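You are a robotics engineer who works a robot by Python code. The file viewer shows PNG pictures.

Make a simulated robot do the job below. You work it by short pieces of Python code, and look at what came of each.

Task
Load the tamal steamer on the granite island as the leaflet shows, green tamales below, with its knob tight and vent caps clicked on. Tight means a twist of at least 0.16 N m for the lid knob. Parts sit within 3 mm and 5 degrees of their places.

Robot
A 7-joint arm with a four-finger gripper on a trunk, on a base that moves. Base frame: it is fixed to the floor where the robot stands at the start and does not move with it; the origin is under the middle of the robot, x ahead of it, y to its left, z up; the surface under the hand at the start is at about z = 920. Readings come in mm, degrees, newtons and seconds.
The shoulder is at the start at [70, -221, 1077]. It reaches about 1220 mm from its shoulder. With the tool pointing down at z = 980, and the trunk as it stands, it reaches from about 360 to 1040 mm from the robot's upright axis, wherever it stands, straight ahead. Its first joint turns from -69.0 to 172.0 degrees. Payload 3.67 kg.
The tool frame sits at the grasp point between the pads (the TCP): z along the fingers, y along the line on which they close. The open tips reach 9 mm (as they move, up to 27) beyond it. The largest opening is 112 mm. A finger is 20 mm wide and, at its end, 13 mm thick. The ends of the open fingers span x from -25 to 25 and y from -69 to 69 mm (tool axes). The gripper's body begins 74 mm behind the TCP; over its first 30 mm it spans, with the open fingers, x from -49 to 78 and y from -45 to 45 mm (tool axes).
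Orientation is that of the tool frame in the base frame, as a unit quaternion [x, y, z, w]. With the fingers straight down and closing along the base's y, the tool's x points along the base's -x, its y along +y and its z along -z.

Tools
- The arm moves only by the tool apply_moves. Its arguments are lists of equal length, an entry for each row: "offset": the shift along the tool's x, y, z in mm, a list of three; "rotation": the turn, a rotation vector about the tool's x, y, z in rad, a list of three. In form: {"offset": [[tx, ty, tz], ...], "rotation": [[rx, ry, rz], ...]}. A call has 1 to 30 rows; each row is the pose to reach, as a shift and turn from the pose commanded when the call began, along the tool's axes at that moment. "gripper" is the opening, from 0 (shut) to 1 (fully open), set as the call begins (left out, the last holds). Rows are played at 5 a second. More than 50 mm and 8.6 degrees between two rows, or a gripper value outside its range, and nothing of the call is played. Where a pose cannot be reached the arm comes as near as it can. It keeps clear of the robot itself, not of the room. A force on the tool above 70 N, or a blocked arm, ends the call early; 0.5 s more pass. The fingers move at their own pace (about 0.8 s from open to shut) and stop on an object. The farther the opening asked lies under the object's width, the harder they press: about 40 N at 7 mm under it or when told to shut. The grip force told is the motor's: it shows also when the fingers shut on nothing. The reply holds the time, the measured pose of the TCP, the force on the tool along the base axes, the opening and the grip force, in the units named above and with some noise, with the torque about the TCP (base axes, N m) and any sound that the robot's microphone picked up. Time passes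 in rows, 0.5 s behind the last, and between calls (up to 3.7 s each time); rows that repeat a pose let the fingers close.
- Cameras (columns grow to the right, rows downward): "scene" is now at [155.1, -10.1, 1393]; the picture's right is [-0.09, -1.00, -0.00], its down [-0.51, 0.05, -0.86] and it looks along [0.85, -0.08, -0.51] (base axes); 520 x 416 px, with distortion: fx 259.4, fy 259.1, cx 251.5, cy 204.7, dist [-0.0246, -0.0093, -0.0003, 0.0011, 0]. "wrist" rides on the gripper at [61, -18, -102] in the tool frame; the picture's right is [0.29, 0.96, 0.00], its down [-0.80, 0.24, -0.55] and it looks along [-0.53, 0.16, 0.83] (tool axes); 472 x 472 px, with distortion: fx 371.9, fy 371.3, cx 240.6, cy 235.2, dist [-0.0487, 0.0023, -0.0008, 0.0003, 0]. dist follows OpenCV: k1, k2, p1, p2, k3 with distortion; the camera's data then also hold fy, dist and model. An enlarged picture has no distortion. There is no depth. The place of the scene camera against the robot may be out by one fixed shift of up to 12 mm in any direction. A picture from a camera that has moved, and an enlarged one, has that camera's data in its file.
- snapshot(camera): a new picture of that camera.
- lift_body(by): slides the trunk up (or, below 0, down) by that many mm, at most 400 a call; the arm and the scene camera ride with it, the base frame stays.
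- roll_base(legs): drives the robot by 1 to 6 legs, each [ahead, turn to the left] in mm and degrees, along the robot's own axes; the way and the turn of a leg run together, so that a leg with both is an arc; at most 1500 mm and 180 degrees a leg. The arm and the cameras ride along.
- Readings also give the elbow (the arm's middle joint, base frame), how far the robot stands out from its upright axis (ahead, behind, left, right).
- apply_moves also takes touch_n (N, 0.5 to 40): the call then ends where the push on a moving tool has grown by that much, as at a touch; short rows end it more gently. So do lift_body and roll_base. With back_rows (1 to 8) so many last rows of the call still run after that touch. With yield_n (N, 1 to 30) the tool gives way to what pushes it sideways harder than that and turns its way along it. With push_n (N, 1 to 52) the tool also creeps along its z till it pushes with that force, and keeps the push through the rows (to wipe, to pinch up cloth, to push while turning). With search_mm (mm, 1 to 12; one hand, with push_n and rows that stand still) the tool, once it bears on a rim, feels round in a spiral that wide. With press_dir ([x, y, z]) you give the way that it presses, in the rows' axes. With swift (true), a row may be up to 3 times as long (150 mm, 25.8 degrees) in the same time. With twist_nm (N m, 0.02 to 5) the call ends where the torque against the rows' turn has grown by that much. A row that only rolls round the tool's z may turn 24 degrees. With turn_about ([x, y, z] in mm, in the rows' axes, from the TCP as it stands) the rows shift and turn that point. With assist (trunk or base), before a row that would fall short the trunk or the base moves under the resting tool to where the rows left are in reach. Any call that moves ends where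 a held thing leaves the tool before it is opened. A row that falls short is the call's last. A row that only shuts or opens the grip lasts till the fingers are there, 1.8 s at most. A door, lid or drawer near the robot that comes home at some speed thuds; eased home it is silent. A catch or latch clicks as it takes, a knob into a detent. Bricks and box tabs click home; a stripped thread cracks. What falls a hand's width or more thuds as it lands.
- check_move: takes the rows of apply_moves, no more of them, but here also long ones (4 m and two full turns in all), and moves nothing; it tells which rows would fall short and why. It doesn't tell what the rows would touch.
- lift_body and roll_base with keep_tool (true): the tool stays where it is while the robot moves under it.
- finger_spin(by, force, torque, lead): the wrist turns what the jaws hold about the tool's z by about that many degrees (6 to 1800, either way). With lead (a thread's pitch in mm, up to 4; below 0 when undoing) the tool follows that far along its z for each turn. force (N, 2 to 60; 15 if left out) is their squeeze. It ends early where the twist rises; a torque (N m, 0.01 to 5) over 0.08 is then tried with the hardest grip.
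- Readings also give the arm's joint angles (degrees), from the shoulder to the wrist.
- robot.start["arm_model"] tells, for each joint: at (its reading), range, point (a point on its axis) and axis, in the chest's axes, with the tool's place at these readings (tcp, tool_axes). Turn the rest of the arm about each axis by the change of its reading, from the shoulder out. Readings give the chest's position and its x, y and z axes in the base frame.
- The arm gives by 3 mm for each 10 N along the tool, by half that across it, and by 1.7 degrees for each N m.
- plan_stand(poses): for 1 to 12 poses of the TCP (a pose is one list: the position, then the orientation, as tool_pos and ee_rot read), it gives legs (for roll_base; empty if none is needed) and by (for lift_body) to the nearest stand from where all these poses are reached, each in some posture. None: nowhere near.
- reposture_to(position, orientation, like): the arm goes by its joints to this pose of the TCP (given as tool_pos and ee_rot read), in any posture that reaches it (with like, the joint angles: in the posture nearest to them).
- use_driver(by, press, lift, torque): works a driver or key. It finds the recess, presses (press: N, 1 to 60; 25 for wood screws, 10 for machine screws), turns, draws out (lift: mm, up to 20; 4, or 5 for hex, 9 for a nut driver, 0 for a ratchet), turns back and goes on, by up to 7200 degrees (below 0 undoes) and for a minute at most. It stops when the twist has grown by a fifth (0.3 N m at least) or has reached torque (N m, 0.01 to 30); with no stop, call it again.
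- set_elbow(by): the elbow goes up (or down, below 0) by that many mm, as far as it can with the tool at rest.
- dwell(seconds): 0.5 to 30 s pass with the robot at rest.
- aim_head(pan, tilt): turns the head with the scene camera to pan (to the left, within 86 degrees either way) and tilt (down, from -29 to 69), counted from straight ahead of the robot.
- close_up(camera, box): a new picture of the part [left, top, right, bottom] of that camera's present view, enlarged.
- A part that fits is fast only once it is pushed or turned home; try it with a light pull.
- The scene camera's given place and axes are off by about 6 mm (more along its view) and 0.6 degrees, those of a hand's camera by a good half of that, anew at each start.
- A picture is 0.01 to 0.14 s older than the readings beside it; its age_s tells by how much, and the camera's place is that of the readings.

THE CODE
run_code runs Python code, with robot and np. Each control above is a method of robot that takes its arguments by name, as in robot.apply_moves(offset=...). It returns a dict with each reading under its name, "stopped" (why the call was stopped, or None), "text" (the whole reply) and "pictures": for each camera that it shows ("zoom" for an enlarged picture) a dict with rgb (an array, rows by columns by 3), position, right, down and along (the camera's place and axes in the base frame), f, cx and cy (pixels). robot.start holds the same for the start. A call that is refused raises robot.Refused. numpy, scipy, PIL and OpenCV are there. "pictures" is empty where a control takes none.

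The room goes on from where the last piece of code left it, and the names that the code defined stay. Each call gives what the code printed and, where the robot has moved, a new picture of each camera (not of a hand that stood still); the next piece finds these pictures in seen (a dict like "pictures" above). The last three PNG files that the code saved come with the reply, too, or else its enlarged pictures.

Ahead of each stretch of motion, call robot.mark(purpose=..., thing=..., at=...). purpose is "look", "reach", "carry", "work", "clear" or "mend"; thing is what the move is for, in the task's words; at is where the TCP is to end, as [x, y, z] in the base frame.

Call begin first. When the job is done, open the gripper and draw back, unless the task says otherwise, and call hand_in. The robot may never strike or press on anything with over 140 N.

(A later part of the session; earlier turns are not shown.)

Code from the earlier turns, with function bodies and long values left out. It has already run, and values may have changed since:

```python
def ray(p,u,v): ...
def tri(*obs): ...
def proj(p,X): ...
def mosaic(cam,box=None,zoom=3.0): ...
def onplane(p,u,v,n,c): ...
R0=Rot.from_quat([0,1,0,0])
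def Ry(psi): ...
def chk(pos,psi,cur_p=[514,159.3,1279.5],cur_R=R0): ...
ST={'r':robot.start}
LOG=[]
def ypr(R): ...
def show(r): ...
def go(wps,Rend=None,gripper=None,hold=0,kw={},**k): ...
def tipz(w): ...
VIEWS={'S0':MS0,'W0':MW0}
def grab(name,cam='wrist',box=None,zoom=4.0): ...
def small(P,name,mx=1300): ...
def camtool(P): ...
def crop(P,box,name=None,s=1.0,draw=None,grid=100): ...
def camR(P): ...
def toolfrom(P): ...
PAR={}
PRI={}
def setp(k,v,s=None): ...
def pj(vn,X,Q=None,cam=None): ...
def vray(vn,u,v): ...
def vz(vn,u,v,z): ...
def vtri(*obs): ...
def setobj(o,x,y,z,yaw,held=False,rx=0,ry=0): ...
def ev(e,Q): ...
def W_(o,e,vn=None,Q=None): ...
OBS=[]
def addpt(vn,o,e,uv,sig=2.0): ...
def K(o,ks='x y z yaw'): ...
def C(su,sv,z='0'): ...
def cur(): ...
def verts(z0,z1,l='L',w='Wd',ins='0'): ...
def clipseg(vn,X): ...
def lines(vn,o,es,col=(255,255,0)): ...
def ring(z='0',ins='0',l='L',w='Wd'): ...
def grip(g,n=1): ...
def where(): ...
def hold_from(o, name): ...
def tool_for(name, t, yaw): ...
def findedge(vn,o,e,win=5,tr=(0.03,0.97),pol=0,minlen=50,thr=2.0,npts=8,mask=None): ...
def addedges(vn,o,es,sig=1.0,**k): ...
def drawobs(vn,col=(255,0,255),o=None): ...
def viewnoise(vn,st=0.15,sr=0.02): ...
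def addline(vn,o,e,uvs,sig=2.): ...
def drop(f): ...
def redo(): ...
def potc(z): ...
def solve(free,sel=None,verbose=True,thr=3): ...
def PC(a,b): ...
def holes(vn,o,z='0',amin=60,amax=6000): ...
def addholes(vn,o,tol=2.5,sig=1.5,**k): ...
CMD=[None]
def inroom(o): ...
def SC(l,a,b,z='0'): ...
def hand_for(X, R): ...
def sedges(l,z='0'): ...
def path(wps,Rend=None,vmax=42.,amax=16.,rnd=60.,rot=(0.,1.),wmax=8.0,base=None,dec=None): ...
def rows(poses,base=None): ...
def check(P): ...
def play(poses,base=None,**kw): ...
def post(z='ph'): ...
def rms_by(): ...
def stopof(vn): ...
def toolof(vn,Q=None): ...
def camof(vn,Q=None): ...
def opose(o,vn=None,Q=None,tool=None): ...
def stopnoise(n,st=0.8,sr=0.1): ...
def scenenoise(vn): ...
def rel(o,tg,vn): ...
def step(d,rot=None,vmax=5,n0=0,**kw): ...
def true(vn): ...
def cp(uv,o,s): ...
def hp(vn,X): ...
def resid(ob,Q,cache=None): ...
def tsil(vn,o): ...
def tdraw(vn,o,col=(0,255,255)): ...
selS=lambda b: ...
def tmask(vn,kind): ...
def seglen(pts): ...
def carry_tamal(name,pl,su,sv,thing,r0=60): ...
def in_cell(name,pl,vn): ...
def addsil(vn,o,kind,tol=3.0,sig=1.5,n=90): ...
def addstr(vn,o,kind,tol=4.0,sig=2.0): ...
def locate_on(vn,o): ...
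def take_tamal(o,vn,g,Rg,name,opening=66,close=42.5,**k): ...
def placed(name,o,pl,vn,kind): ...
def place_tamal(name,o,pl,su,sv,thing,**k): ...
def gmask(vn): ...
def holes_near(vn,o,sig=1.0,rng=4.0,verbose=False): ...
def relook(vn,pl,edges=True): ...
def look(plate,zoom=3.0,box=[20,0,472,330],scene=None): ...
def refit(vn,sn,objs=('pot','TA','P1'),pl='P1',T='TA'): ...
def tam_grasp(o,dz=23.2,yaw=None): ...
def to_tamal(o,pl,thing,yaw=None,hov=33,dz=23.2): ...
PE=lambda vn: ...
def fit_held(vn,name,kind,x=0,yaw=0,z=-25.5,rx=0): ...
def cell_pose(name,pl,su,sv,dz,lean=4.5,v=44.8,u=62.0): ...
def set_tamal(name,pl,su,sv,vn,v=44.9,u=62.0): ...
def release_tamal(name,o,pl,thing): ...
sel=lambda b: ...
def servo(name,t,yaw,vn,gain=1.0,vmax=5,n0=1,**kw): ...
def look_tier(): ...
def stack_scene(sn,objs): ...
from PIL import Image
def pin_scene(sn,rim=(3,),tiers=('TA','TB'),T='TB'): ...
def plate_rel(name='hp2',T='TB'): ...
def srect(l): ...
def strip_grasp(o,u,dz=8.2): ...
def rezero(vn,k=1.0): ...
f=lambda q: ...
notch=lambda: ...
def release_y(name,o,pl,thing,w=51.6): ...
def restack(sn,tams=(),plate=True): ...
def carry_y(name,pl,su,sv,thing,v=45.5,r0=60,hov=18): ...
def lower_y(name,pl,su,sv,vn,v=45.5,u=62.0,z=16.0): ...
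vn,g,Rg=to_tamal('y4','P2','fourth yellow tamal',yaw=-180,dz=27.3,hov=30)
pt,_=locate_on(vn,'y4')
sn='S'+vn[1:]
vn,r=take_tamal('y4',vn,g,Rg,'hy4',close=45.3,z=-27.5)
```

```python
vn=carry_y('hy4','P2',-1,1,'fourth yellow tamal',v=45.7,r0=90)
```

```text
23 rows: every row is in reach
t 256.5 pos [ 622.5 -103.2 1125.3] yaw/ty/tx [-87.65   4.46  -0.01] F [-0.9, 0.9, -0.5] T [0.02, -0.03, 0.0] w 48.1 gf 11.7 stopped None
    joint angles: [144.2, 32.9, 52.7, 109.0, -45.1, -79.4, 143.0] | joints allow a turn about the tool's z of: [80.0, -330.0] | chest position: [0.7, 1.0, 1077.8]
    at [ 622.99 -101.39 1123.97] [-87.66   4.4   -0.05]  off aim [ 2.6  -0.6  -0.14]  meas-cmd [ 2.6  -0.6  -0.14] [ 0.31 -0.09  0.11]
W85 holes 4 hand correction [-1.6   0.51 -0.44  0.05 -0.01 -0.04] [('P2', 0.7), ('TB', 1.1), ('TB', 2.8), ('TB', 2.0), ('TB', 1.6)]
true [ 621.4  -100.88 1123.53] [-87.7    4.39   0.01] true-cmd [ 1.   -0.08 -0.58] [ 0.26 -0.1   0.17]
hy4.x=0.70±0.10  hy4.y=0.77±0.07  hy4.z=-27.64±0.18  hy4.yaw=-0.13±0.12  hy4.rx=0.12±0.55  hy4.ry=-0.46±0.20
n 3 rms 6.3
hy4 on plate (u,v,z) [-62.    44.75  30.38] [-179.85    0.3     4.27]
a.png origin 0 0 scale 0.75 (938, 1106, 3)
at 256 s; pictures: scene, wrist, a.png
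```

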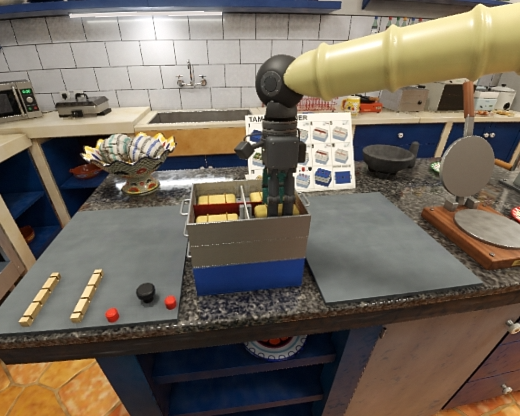

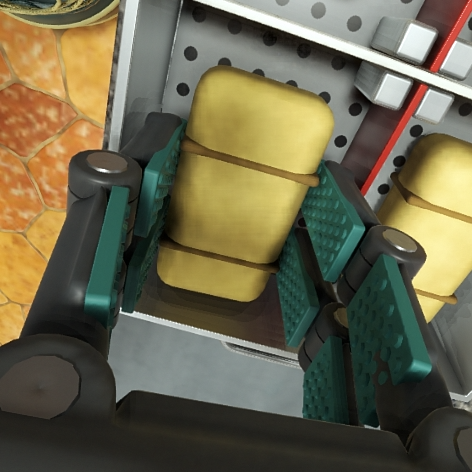

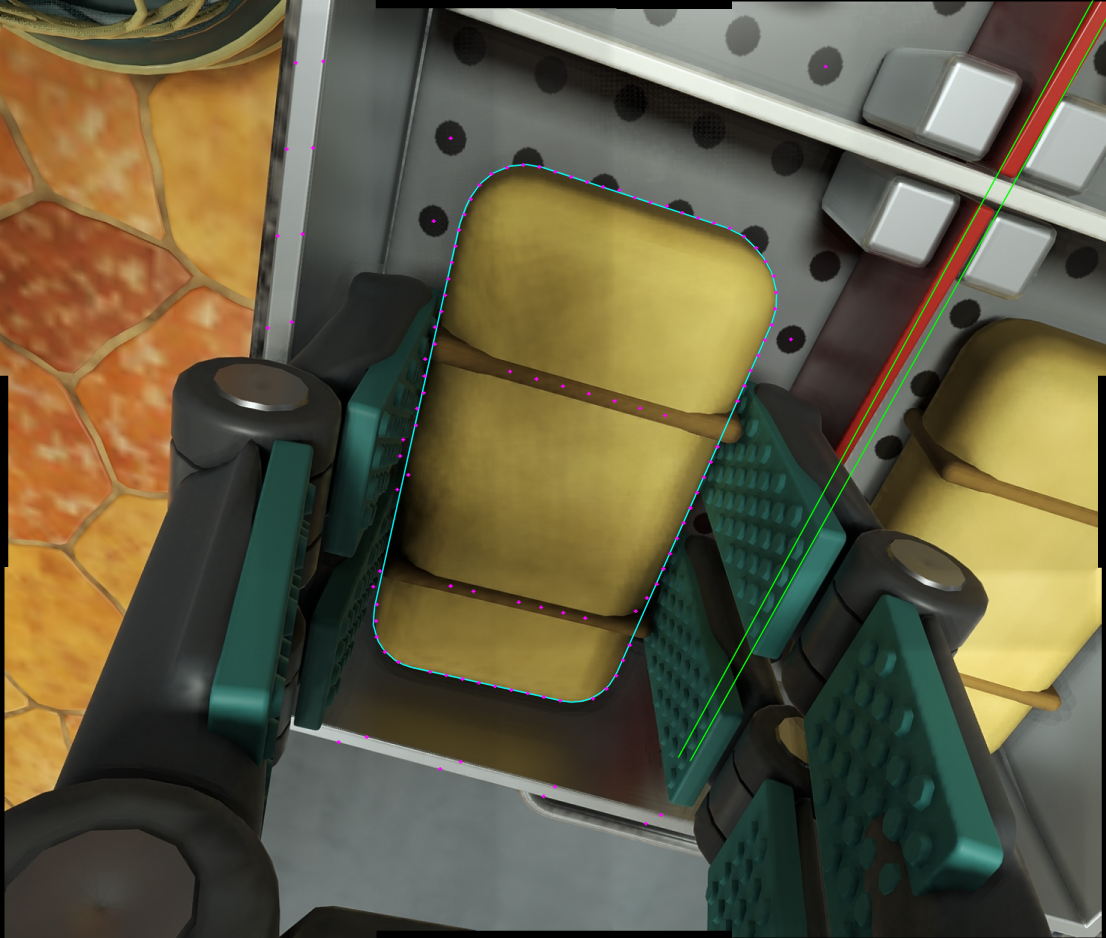

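```python
vn,q=lower_y('hy4','P2',-1,1,vn,v=44.9,z=16.6)
```

```text
hy4 on plate (u,v,z) [-62.    44.75  30.38] [-179.85    0.3     4.27]
t 258.0 pos [ 622.8 -102.9 1114.5] yaw/ty/tx [-87.65   4.54   0.07] F [-0.2, -0.2, -1.2] T [0.0, 0.01, 0.01] w 48.1 gf 12.2 stopped stopped in row 4: the force on the tool changed by as much as was asked; the commanded pose now lies on the row's line, as far along as the tool got
    joint angles: [143.4, 33.2, 52.5, 109.7, -45.9, -78.6, 143.4] | joints allow a turn about the tool's z of: [80.0, -330.0] | chest position: [-0.6, 0.2, 1079.2] | stopped in row 4: the force on the tool changed by as much as was asked; the commanded pose now lies on the row's line, as far along as the tool got
    at [ 621.87 -103.28 1113.32] [-87.65   4.42  -0.1 ]  off aim [ 1.62 -2.48  2.99]  meas-cmd [ 1.62 -2.48  0.  ] [ 0.32 -0.07  0.06]
W86 holes 4 hand correction [-0.42  1.16 -0.28  0.08 -0.02 -0.06] [('P2', 0.7), ('TB', 1.2), ('TB', 3.1), ('TB', 2.2), ('TB', 1.7)]
hy4 on plate (u,v,z) [-63.26  44.74  19.89] [-179.87    0.32    4.27]
true [ 621.45 -102.13 1113.04] [-87.71   4.4   -0.01] true-cmd [ 1.21 -1.32 -0.28] [ 0.25 -0.1   0.15]
a.png origin 0 0 scale 0.75 (938, 1106, 3)
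at 258 s; pictures: scene, wrist, a.png
```

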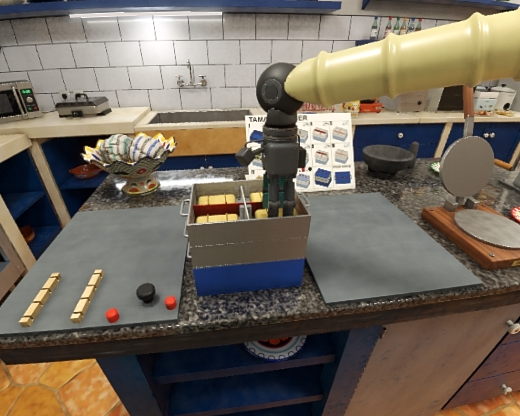

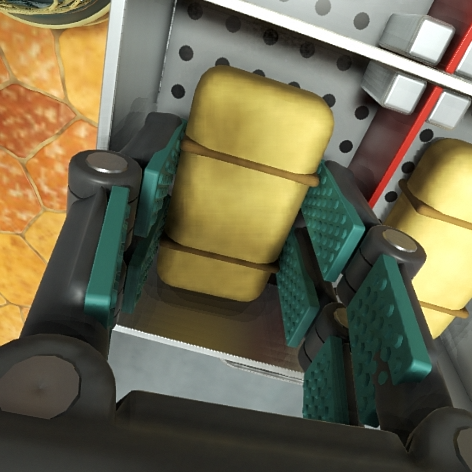

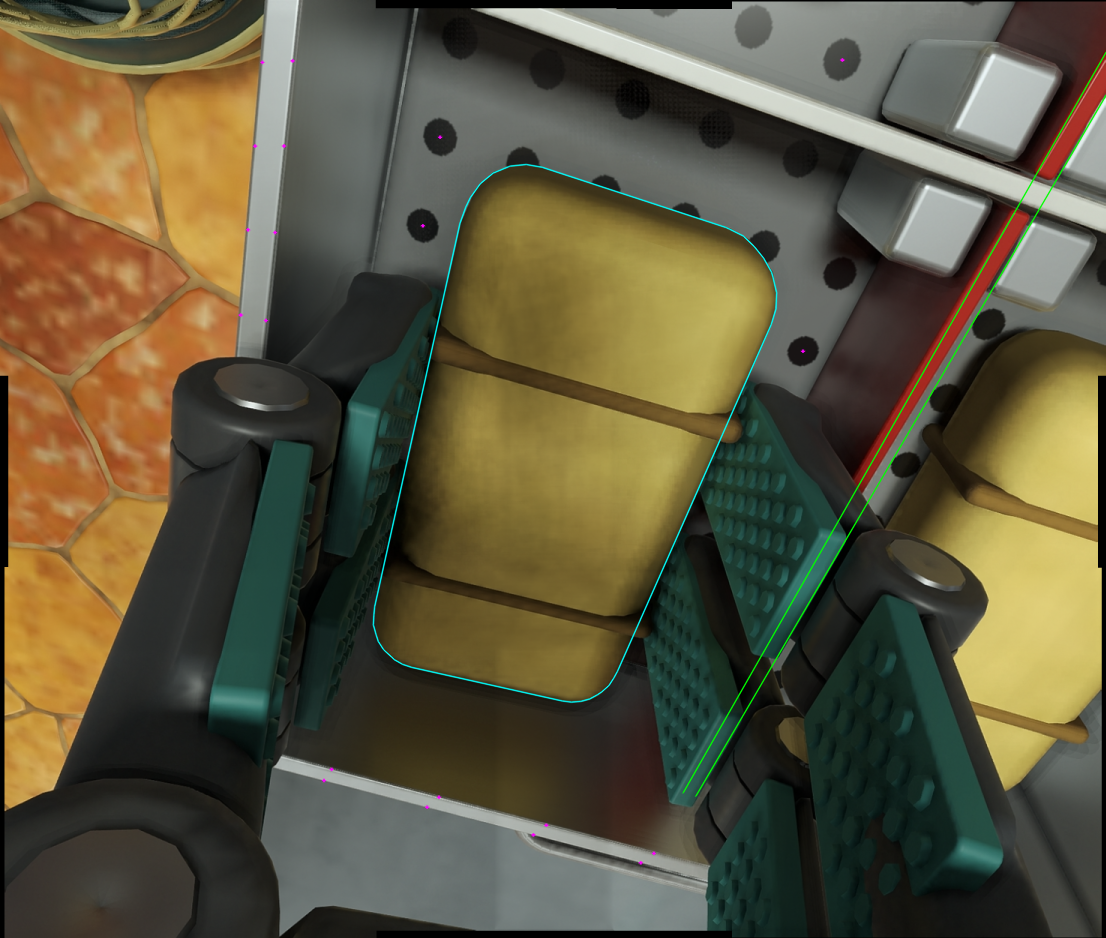

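```python
vn,q=lower_y('hy4','P2',-1,1,vn,v=45.6,u=62.2,z=16.6)
```

```text
hy4 on plate (u,v,z) [-63.26  44.74  19.89] [-179.87    0.32    4.27]
t 258.7 pos [ 620.5 -102.  1113.1] yaw/ty/tx [-87.65   4.46  -0.01] F [-0.9, 0.1, -0.7] T [0.01, -0.01, 0.0] w 48.1 gf 11.5 stopped None
    joint angles: [143.4, 33.0, 52.4, 110.1, -46.0, -78.2, 143.7] | joints allow a turn about the tool's z of: [80.0, -330.0] | chest position: [-0.6, 0.1, 1079.2]
    at [ 621.44 -102.47 1110.66] [-87.72   4.39  -0.13]  off aim [ 2.1  -2.69  0.64]  meas-cmd [ 2.1  -2.69  0.64] [ 0.24 -0.1   0.03]
W87 holes 4 hand correction [-1.15  1.54 -0.71  0.09 -0.01 -0.03] [('P2', 0.7), ('TB', 1.4), ('TB', 3.1), ('TB', 2.3), ('TB', 1.8)]
hy4 on plate (u,v,z) [-62.03  45.85  16.81] [-179.91    0.34    4.25]
true [ 620.29 -100.93 1109.96] [-87.76   4.38  -0.04] true-cmd [ 0.95 -1.15 -0.07] [ 0.21 -0.12  0.12]
a.png origin 0 0 scale 0.75 (938, 1106, 3)
at 259 s; pictures: scene, wrist, a.png
```

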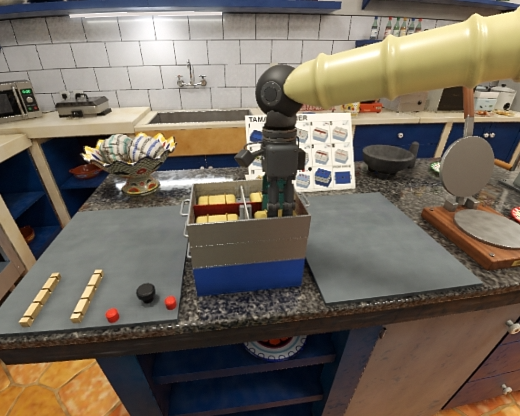

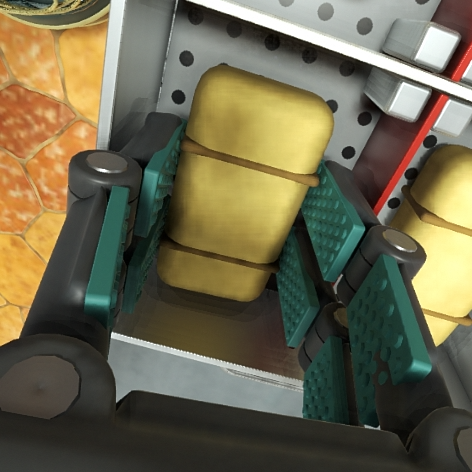

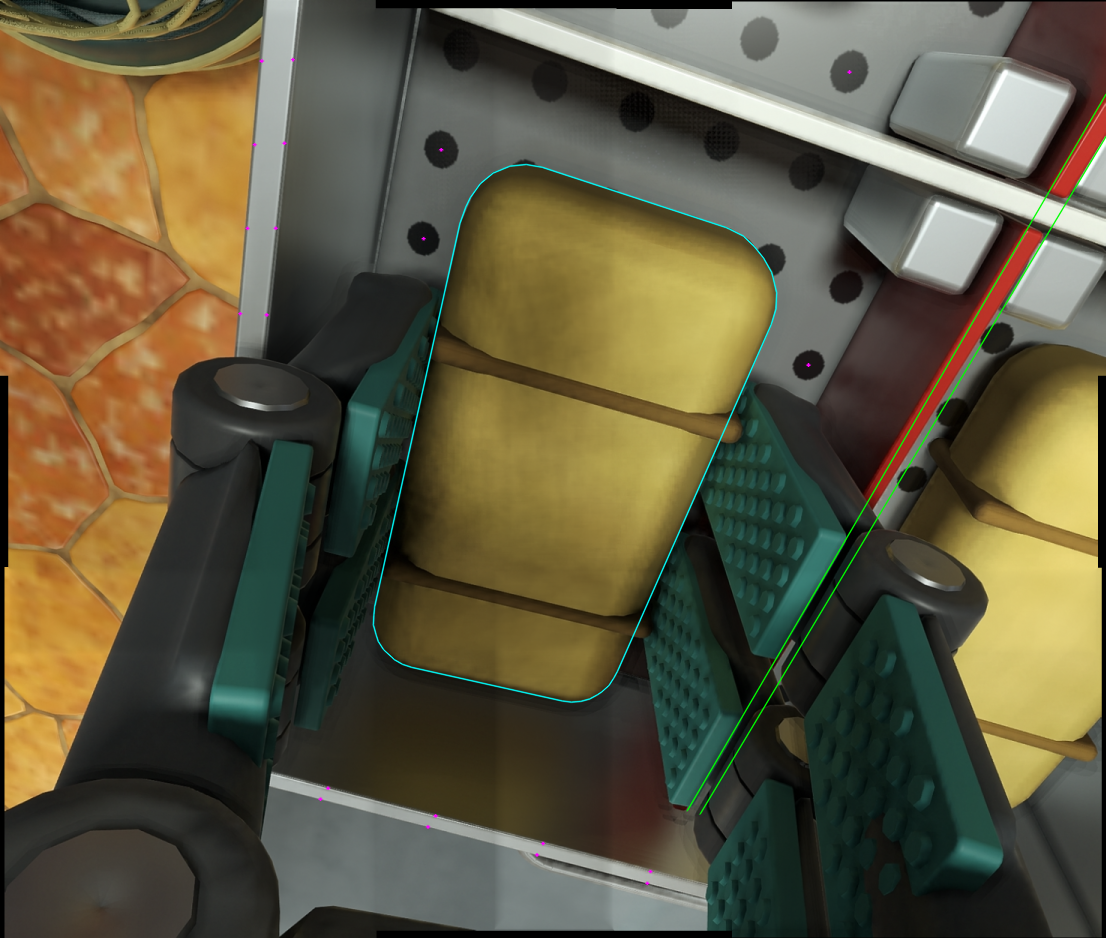

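```python
vn=release_y('hy4','Y4','P2','fourth yellow tamal',w=51.3)
```

```text
t 259.4 pos [ 620.7 -102.2 1112.8] yaw/ty/tx [-87.65   4.54   0.07] F [0.0, 0.5, 0.4] T [0.0, -0.02, -0.01] w 50.8 gf 0.1 stopped None
    mean force: [0.54, 0.23, -0.21] | joint angles: [143.4, 33.0, 52.4, 110.1, -46.0, -78.2, 143.6] | joints allow a turn about the tool's z of: [80.0, -330.0] | chest position: [-0.5, 0.1, 1079.2]
W88 holes 5 hand correction [-1.23  2.46 -0.36  0.07  0.04  0.02] [('P2', 1.0), ('TB', 1.3), ('TB', 2.1)]
Y4 on plate (u,v,z) [-61.42  44.76  12.9 ] [-179.87    0.     -0.  ]
true [ 620.5  -100.29 1109.99] [-87.7    4.44  -0.05] true-cmd [ 1.16 -0.51 -0.04] [ 0.26 -0.06  0.11]
a.png origin 0 0 scale 0.75 (938, 1106, 3)
at 259 s; pictures: scene, wrist, a.png
```

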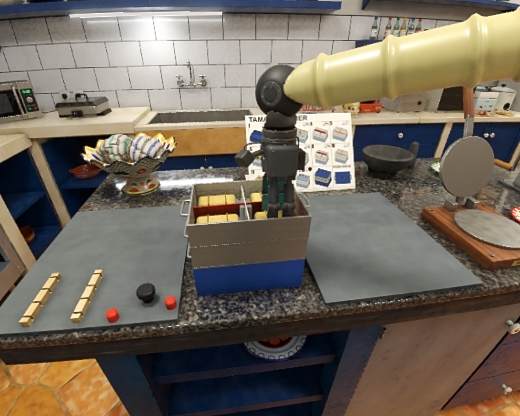

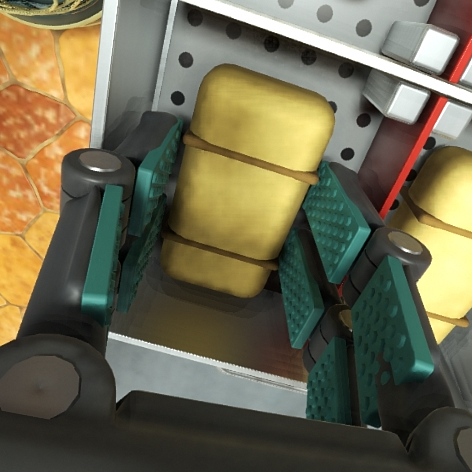

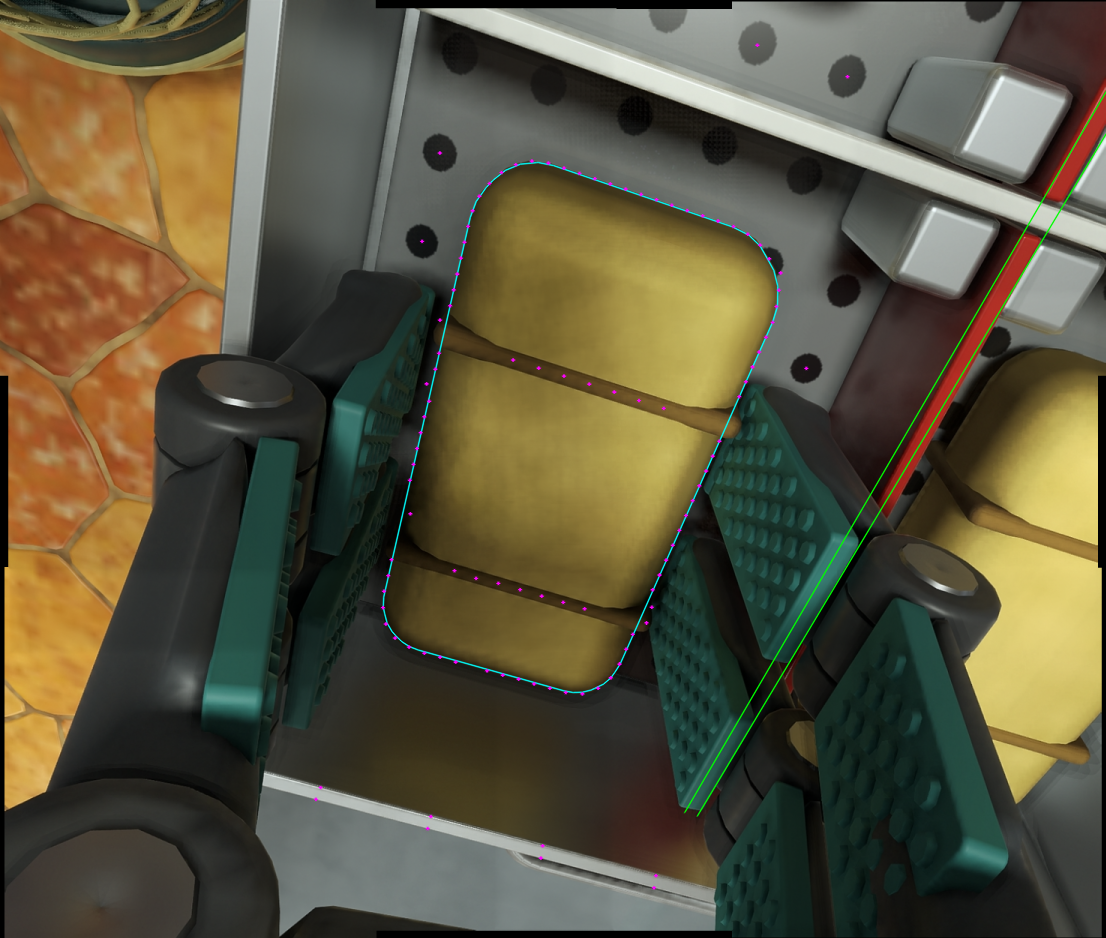

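```python
am=robot.start['arm_model'];print(am)
for l in LOG[::6]:
    if 'elbow' in l:print(np.round(l['tool_pos']),np.round(l['elbow']),l['joint angles'])
print(ST['r']['text'])
```

```text
{'at': [169.6, -0.97, 45.94, 96.18, -7.0, -75.96, 47.27], 'range': [[-66.0, 170.0], [-23.0, 147.0], [-147.0, 147.0], [2.0, 144.0], [-164.0, 164.0], [-115.0, 115.0], [-172.0, 172.0]], 'point': [[69.9, -136.0, 0.1], [69.9, -221.3, 0.1], [98.0, -218.7, 153.5], [188.6, -186.2, 506.5], [299.0, -73.3, 504.4], [513.9, 159.2, 425.2], [513.9, 159.2, 370.2]], 'axis': [[0.0, -1.0, 0.0001], [0.9836, 0.0, -0.1805], [0.1805, 0.017, 0.9834], [-0.7089, 0.6953, 0.118], [0.6584, 0.7125, -0.2427], [0.7345, -0.6786, 0.0002], [0.0001, -0.0002, -1.0]], 'slides': [False, False, False, False, False, False, False], 'tcp': [513.9, 159.2, 203.7], 'tool_axes': [[-1.0, 0.0, -0.0001], [0.0, 1.0, -0.0002], [0.0001, -0.0002, -1.0]]}
[ 849.  132. 1044.] [ 482. -154. 1386.] [130.3, -4.9, 39.0, 66.4, -27.4, -71.2, 38.0]
[ 573.  -42. 1053.] [ 215. -172. 1577.] [167.5, -4.1, 19.4, 120.1, -0.9, -45.2, 108.4]
[ 660.  -39. 1045.] [ 353. -325. 1500.] [149.6, 13.9, 34.9, 108.2, -33.0, -57.2, 44.0]
[ 662.  -81. 1091.] [ 341. -392. 1486.] [149.7, 21.9, 39.0, 107.2, -39.0, -65.3, 135.5]
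[561. 321. 978.] [ 406.  -61. 1446.] [140.1, -14.4, 54.9, 93.1, -30.3, -55.7, 158.6]
[ 574. -258.  970.] [ 304. -652. 1259.] [131.8, 58.7, 55.5, 126.3, -72.0, -80.2, 52.8]
[ 578. -347.  970.] [ 242. -691. 1226.] [136.4, 67.4, 50.3, 124.1, -74.1, -84.6, 52.1]
[ 579. -436.  968.] [ 192. -716. 1179.] [138.9, 75.7, 48.6, 119.9, -77.1, -90.4, 36.7]
[ 618.   24. 1049.] [ 407. -363. 1455.] [140.6, 19.0, 51.9, 109.3, -43.5, -66.3, 149.8]
[ 590. -556.  970.] [ 147. -735. 1134.] [143.7, 82.6, 45.4, 110.7, -81.4, -96.3, 31.8]
[815. 328. 987.] [ 544.  -69. 1238.] [110.0, -13.2, 70.3, 51.0, -59.5, -84.8, 57.3]
[ 574.  -46. 1104.] [ 347. -453. 1459.] [146.5, 29.5, 54.3, 117.4, -47.9, -70.3, 152.6]
[ 865. -477.  966.] [ 401. -574. 1274.] [124.3, 45.3, 42.9, 74.0, -60.9, -77.9, 103.5]
[596. 322. 978.] [ 415.  -60. 1436.] [138.4, -15.0, 52.8, 89.0, -29.3, -57.0, 154.7]
[ 524.  318. 1011.] [ 374.  -69. 1475.] [144.8, -13.6, 57.1, 96.3, -27.4, -56.0, 159.0]
[ 709.  -38. 1112.] [ 449. -441. 1361.] [128.7, 28.5, 67.4, 97.9, -57.3, -84.4, 59.0]
[ 704.   24. 1108.] [ 421. -366. 1431.] [137.5, 19.6, 56.5, 98.5, -50.5, -72.0, 148.2]
[ 708. -100. 1107.] [ 390. -469. 1405.] [138.0, 31.8, 55.0, 102.9, -55.7, -75.6, 143.0]
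[ 618.   21. 1111.] [ 402. -381. 1449.] [140.8, 21.2, 56.9, 105.2, -41.5, -75.1, 149.2]
[ 623. -103. 1114.] [ 359. -482. 1427.] [143.4, 33.2, 52.5, 109.7, -45.9, -78.6, 143.4]
time_s: 259.4
tool_pos: [620.7, -102.2, 1112.8]
ee_rot: [0.692, 0.721, -0.027, -0.029]
force: [0.0, 0.5, 0.4]
mean force: [0.54, 0.23, -0.21]
torque: [0.0, -0.02, -0.01]
width: 50.8
grasp_force: 0.1
joint angles: [143.4, 33.0, 52.4, 110.1, -46.0, -78.2, 143.6]
elbow: [356.8, -482.2, 1430.9]
joints allow a turn about the tool's z of: [80.0, -330.0]
trunk travel left (down, up): [-527.0, 313.0]
robot x, y, heading: [-0.4, -2.1, -0.1]
stands out: [701.0, 280.0, 300.0, 575.0]
chest position: [-0.5, 0.1, 1079.2]
chest axes: [[1.0, 0.0, -0.0003], [0.0, 1.0, 0.0004], [0.0003, -0.0004, 1.0]]
head pan, tilt: [-5.4, 30.9]
at 259 s; pictures: none, as the robot has not moved
```

```python
rezero(vn,0.5)
Rg=Ry(PAR['lid.yaw']-180);stud=np.array([PAR['lid.x'],PAR['lid.y'],PAR['lid.z']])
g=hand_for(stud+[0,0,tipz(10)+1.8]+(Rg*R0.inv()).apply([15,0,0]),Rg);print(g,tipz(24),tipz(6))
p0,Rc=CMD[0];zt=1185;up=Rc.apply([0,0,-1]);a=p0+up*(zt-p0[2])/up[2];h=g+[0,0,38]
pts=[p0,a,np.array([h[0],h[1],zt-5]),h];S=seglen(pts)
P=path(pts[1:],Rg,vmax=42,amax=12,rnd=[35,70],rot=(58/S[-1],0.8),wmax=8.5,dec=9)
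for p,R in P:print(p)
if check(P+[(g,Rg)]):
    robot.mark(purpose='reach',thing='lid',at=g.tolist());play(P);print(ST['r']['elbow'])
    vn=look(None,zoom=3,box=[0,0,472,400],scene=[165,150,335,300]);sn='S'+vn[1:]
    lr=lambda z='0':ring(z,'0','LL','LW')
    circ=lambda u,r,z,n=16:[f'[[{u}+{r*np.cos(a)},{r*np.sin(a)},{z}],[{u}+{r*np.cos(b)},{r*np.sin(b)},{z}]]' for a,b in zip(np.arange(n)*2*np.pi/n,np.arange(1,n+1)*2*np.pi/n)]
    lidm=lambda:lr()+circ('vy',6,'vh')+circ('-vy',6,'vh')+circ('0',3,16)+circ('0',3,0)
    crop(VIEWS[vn],[0,0,2000,2000],'a.png',0.85,lines(vn,'lid',lidm()))
    restack(sn)
    crop(VIEWS[sn],[60,0,960,650],'b.png',1.5,lines(sn,'TB',ring()+ring('0','tw'),(0,255,255))+lines(sn,'R2',sedges('RL'),(0,255,0))+lines(sn,'WS2',sedges('SL'))+sum([tdraw(sn,o) for o in('Y1','Y2','Y3','Y4')],[]))
```

```text
[902.53 -44.24 961.04] 26.64612898111549 25.538766599748307
[ 620.39 -100.02 1115.97]
[ 621.8   -99.97 1133.83]
[ 625.68  -99.57 1163.35]
[ 657.84  -93.39 1184.36]
[ 698.83  -85.16 1183.68]
[ 739.82  -76.92 1182.94]
[ 780.8   -68.69 1182.2 ]
[ 821.79  -60.46 1181.46]
[ 862.35  -52.31 1176.8 ]
[ 893.63  -46.03 1151.42]
[ 902.5   -44.25 1111.04]
[ 902.53  -44.24 1070.72]
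[ 902.53  -44.24 1039.36]
[ 902.53  -44.24 1016.96]
[ 902.53  -44.24 1003.52]
[902.53 -44.24 999.04]
17 rows: every row is in reach
t 263.1 pos [ 903.6  -45.9 1003.3] yaw/ty/tx [-87.73  -0.32   0.01] F [-0.4, -1.1, 0.1] T [0.04, 0.02, -0.05] w 50.8 gf 0.1 stopped None
    joint angles: [120.5, 14.4, 51.0, 69.3, -50.7, -75.9, 127.2] | joints allow a turn about the tool's z of: [80.0, -300.0] | chest position: [0.3, -0.1, 1078.1]
    at [ 904.78  -44.67 1001.7 ] [-87.6   -0.08  -0.16]  off aim [ 2.25 -0.43  2.66]  meas-cmd [ 2.25 -0.43  2.66] [ 0.4  -0.08 -0.16]
[522.1, -326.3, 1317.3]
a.png origin 0 0 scale 0.85 (1063, 1253, 3)

n 4 rms 0.75
scene [-0.5, 0.01, -1.45, -0.03, -0.01, 0.01]
TA minus pot [-0.09 -0.4  55.44] [ 0.03  0.   -0.  ]
TB.x=661.37±0.22  TB.y=-39.01±0.08  TB.z=1114.31±0.09  TB.yaw=92.09±0.09
n 7 rms 1.01
TB minus pot [ -0.89  -1.29 111.33] [ 0.11  0.   -0.  ]
S89 P2 holes 1
b.png origin 60 0 scale 1.5 (975, 1350, 3)
at 263 s; pictures: scene, wrist, a.png, b.png
```

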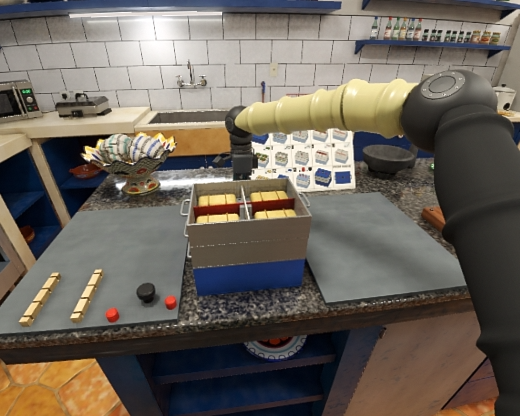

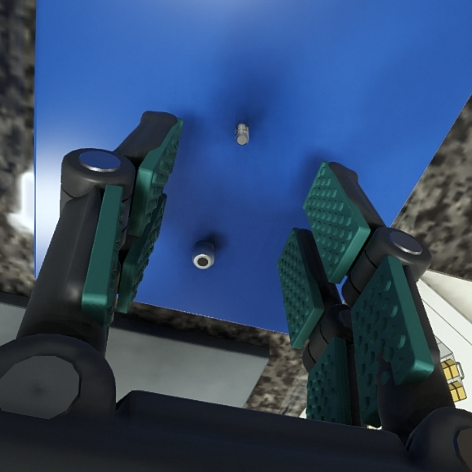

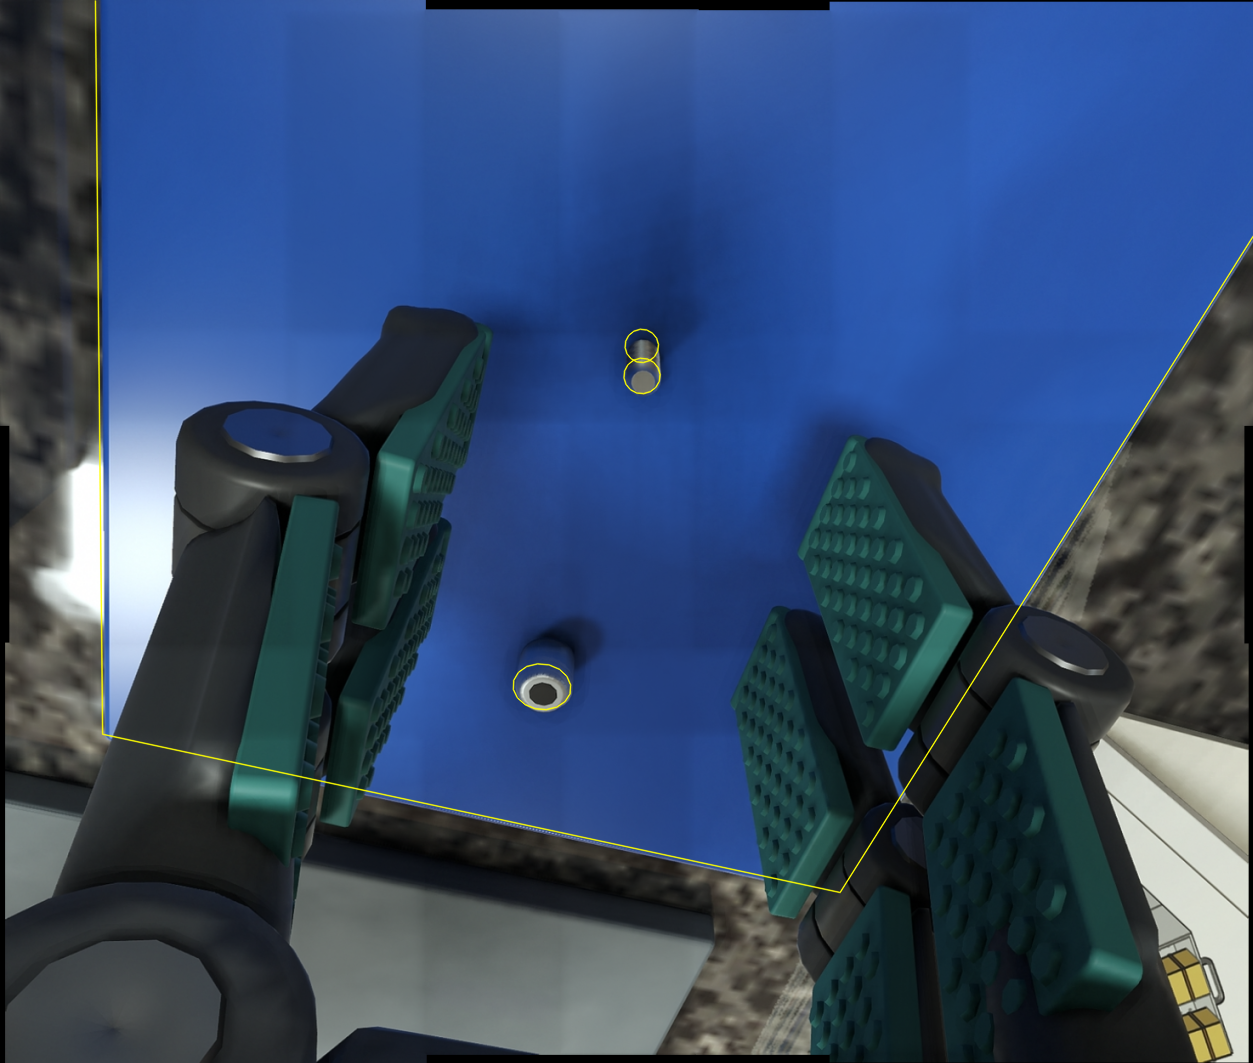

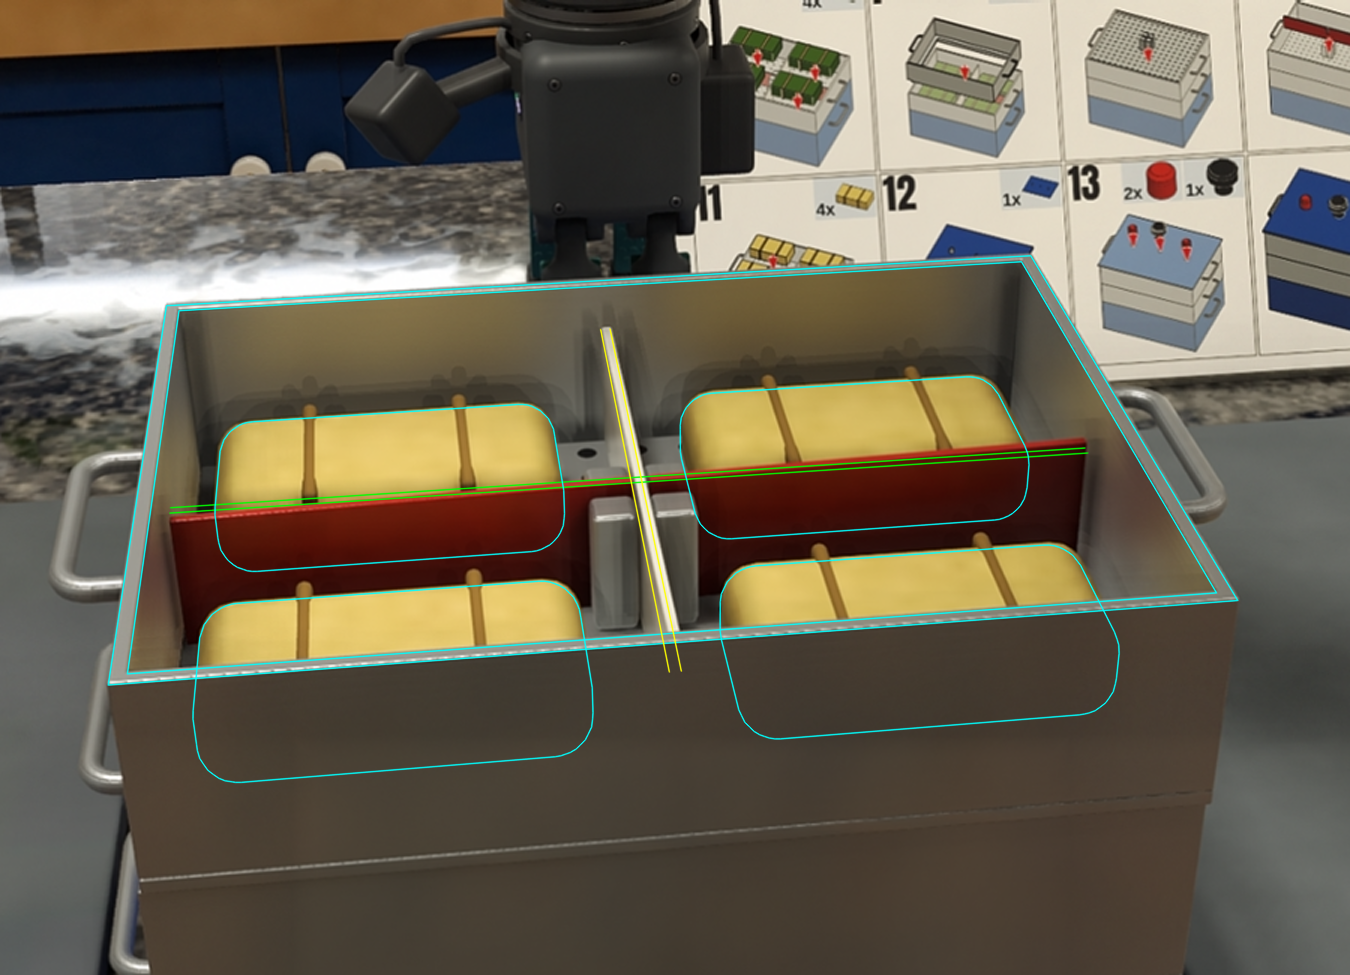

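```python
for o in('Y1','Y2','Y3','Y4'):
    drop(lambda b:b['o']==o)
    for k in K(o):PRI[k]=(PAR[k],dict(x=1.5,y=1.5,z=0.1,w=1)[k[-1]])
    for tol in(2,1.2):
        addstr(sn,o,'y',3,1.0);addsil(sn,o,'y',tol,1.0)
        for b in OBS:
            if b['o']==o and b['kind']=='S':
                c=pj(sn,W_(o,np.array([[0,0,PAR['TH']/2]]),sn))[0];b['uv']=b['uv'][b['uv'][:,1]<c[1]-3]
        solve(K(o,'x y yaw'),lambda b:b['o']==o,verbose=False)
    in_cell(o,'pot',sn)
o='R2'
for k in K(o):PRI[k]=(PAR[k],dict(x=1,y=1,z=0.15,w=3)[k[-1]])
f=lambda q:cp(q,(60,0),1.5)
drop(lambda b:b['o']==o);addpt(sn,o,'[RL/2,st/2,0]',f((170,521)));addpt(sn,o,'[-RL/2,st/2,0]',f((1087,443)))
solve(K(o),lambda b:b['o']==o)
addedges(sn,o,[sedges('RL')[1]],win=2,tr=(0.05,0.95));solve(K(o),lambda b:b['o']==o);in_cell(o,'pot',sn)
o='WS2'
for k in K(o):PRI[k]=(PAR[k],dict(x=1,y=1,z=0.15,w=3)[k[-1]])
addedges(sn,o,sedges('SL'),win=3,tr=(0.03,0.8));solve(K(o),lambda b:b['o']==o);in_cell(o,'pot',sn)
crop(VIEWS[sn],[100,180,900,480],'b.png',1.7,drawobs(sn)+lines(sn,'R2',sedges('RL'),(0,255,0)))
crop(VIEWS[vn],[550,330,850,900],'a.png',2)
```

```text
Y1 on plate (u,v,z) [ 61.89 -45.89  75.47] [-179.23    0.     -0.  ]
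Y2 on plate (u,v,z) [-63.5  -46.31  75.46] [179.91   0.    -0.  ]
Y3 on plate (u,v,z) [61.89 44.01 75.46] [-179.54    0.     -0.  ]
Y4 on plate (u,v,z) [-62.41  43.17  75.46] [-179.88    0.     -0.  ]
R2.x=662.53±0.72  R2.y=-38.32±0.49  R2.z=1101.55±0.15  R2.yaw=93.91±0.51
n 2 rms 0.92
R2.x=662.91±0.34  R2.y=-38.35±0.49  R2.z=1101.57±0.14  R2.yaw=94.17±0.23
n 3 rms 1.08
R2 on plate (u,v,z) [-0.66 -0.63 98.6 ] [ 2.2  0.  -0. ]
WS2.x=662.92±1.00  WS2.y=-38.35±0.13  WS2.z=1101.54±0.15  WS2.yaw=-177.73±0.19
n 2 rms 0.17
WS2 on plate (u,v,z) [-0.66 -0.64 98.57] [90.3  0.  -0. ]
b.png origin 100 180 scale 1.7 (510, 1360, 3)
a.png origin 550 330 scale 2 (1140, 600, 3)
at 263 s; pictures: b.png, a.png
```

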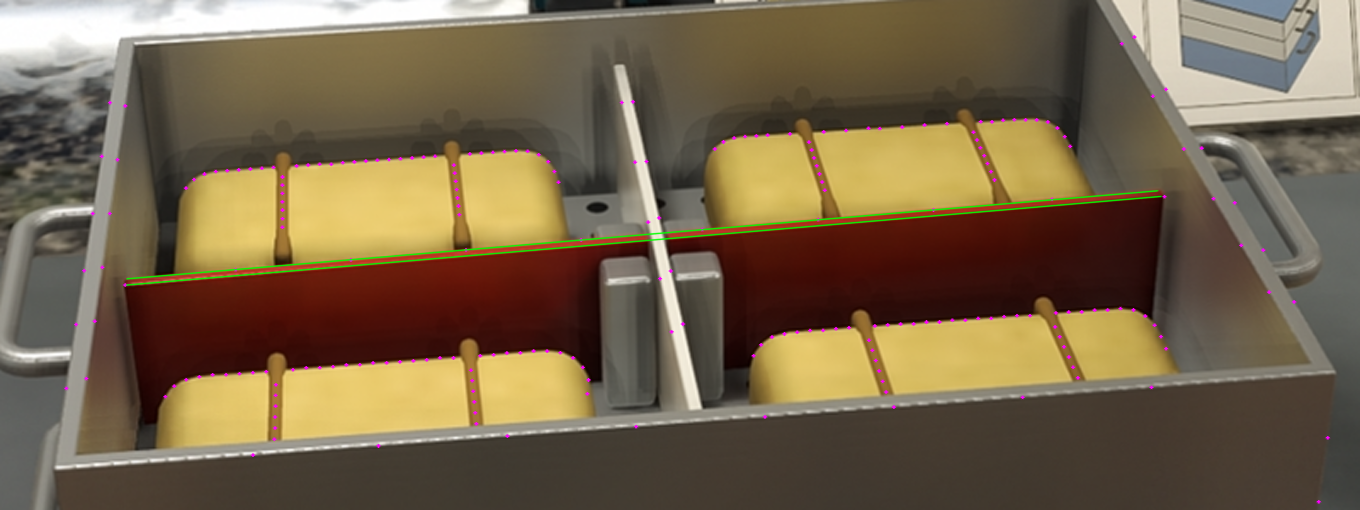

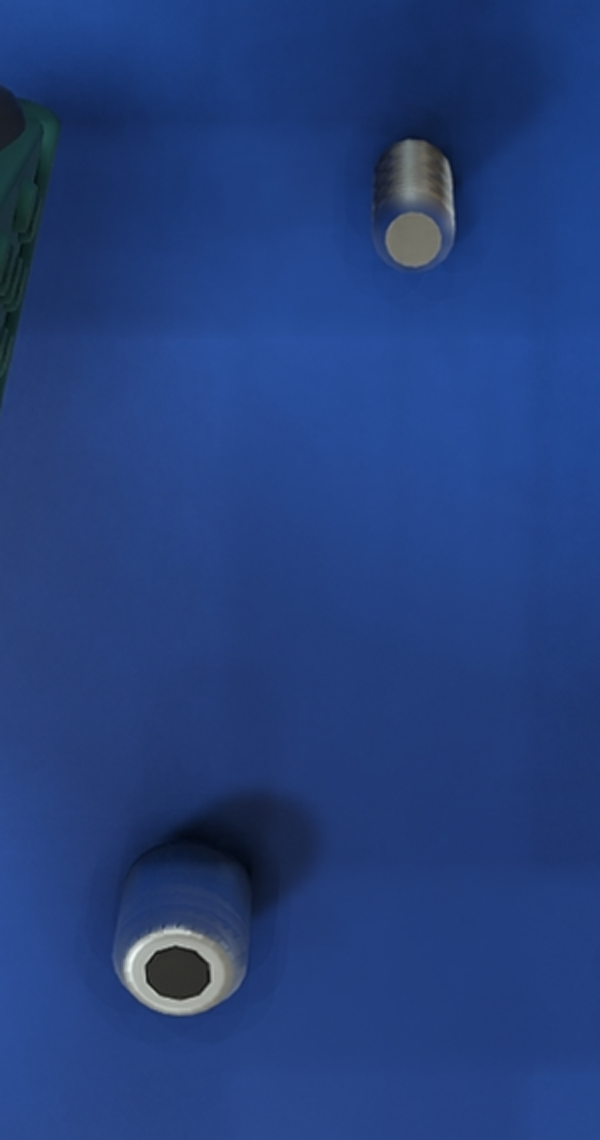

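```python
print([(b['vn'],b['kind'],b['e']) for b in OBS if b['o']=='lid'])
setp('sth',16,3);lid0={k:PAR[k] for k in K('lid')}
f=lambda q:cp(q,(550,330),2)
drop(lambda b:b['o']=='lid' and b['vn']==vn)
addpt(vn,'lid','[0,0,sth]',f((413,239)),1);addpt(vn,'lid','[-vy,0,vh]',f((178,972)),1);addpt(vn,'lid','[3,0,0]',f((413,139)),2)
addedges(vn,'lid',lr(),win=8,minlen=150,thr=4,mask=gmask(vn),npts=5,sig=1.5)
ks=[f'{stopof(vn)}.d{i}' for i in range(6)]
for k in ks[:3]:PRI[k]=(0,2)
solve(ks+['sth'],lambda b:b['o']=='lid' and b['vn']==vn);print([round(PAR[k],2) for k in ks]);true(vn)
# other hand views of the stud and nubs
ims=[]
for v in('W57','W63','W69','W70','W75','W76'):
    for X in('[0,0,sth]','[vy,0,vh]','[-vy,0,vh]'):
        q=pj(v,W_('lid',X,v))[0] if np.ndim(W_('lid',X,v))>1 else pj(v,W_('lid',X,v)[None])[0]
        if 60<q[0]<1415 and 60<q[1]<1150:
            ims.append(crop(VIEWS[v],[q[0]-50,q[1]-50,q[0]+50,q[1]+50],None,2.5,[(q,(255,0,0))])[:250,:250]);print(v,X,q.round())
while len(ims)%5:ims.append(ims[0]*0)
Image.fromarray(np.vstack([np.hstack(ims[i:i+5]) for i in range(0,len(ims),5)])).save('b.png')
crop(VIEWS[vn],[0,0,2000,2000],'a.png',0.85,lines(vn,'lid',lidm())+drawobs(vn))
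```

```text
[('S0', 'p', '[vy,0,vh]'), ('S0', 'p', '[-vy,0,vh]'), ('S1', 'p', '[vy,0,vh]'), ('S1', 'p', '[-vy,0,vh]'), ('W0', 'p', '[vy,0,vh]'), ('W1', 'p', '[vy,0,vh]'), ('S0', 'p', '[LL/2,-LW/2,0]'), ('S0', 'p', '[-LL/2,-LW/2,0]'), ('W0', 'p', '[LL/2,-LW/2,0]'), ('W0', 'p', '[LL/2,LW/2,0]'), ('W1', 'p', '[LL/2,LW/2,0]'), ('W1', 'p', '[vy,0,vh]'), ('W2', 'p', '[vy,0,vh]'), ('W6', 'p', '[vy,0,vh]'), ('W6', 'p', '[LL/2,-LW/2,0]')]
sth=14.20±0.63
n 6 rms 2.09
   big W89 lid p [3,0,0] [ 5.08 -0.37]
[-0.7, 1.52, -0.02, 0.02, -0.01, -0.01]
true [ 904.08  -43.15 1001.68] [-87.61  -0.08  -0.14] true-cmd [1.55 1.09 2.64] [ 0.39 -0.08 -0.14]
W63 [0,0,sth] [595. 830.]
W63 [vy,0,vh] [779. 869.]
W63 [-vy,0,vh] [401. 783.]
W69 [0,0,sth] [1260.  706.]
W69 [vy,0,vh] [1393.  495.]
W69 [-vy,0,vh] [1148.  871.]
W70 [0,0,sth] [1284.  726.]
W70 [-vy,0,vh] [1165.  895.]
W75 [-vy,0,vh] [1350.  547.]
W76 [-vy,0,vh] [1385.  571.]
a.png origin 0 0 scale 0.85 (1063, 1253, 3)
at 263 s; pictures: b.png, a.png
```

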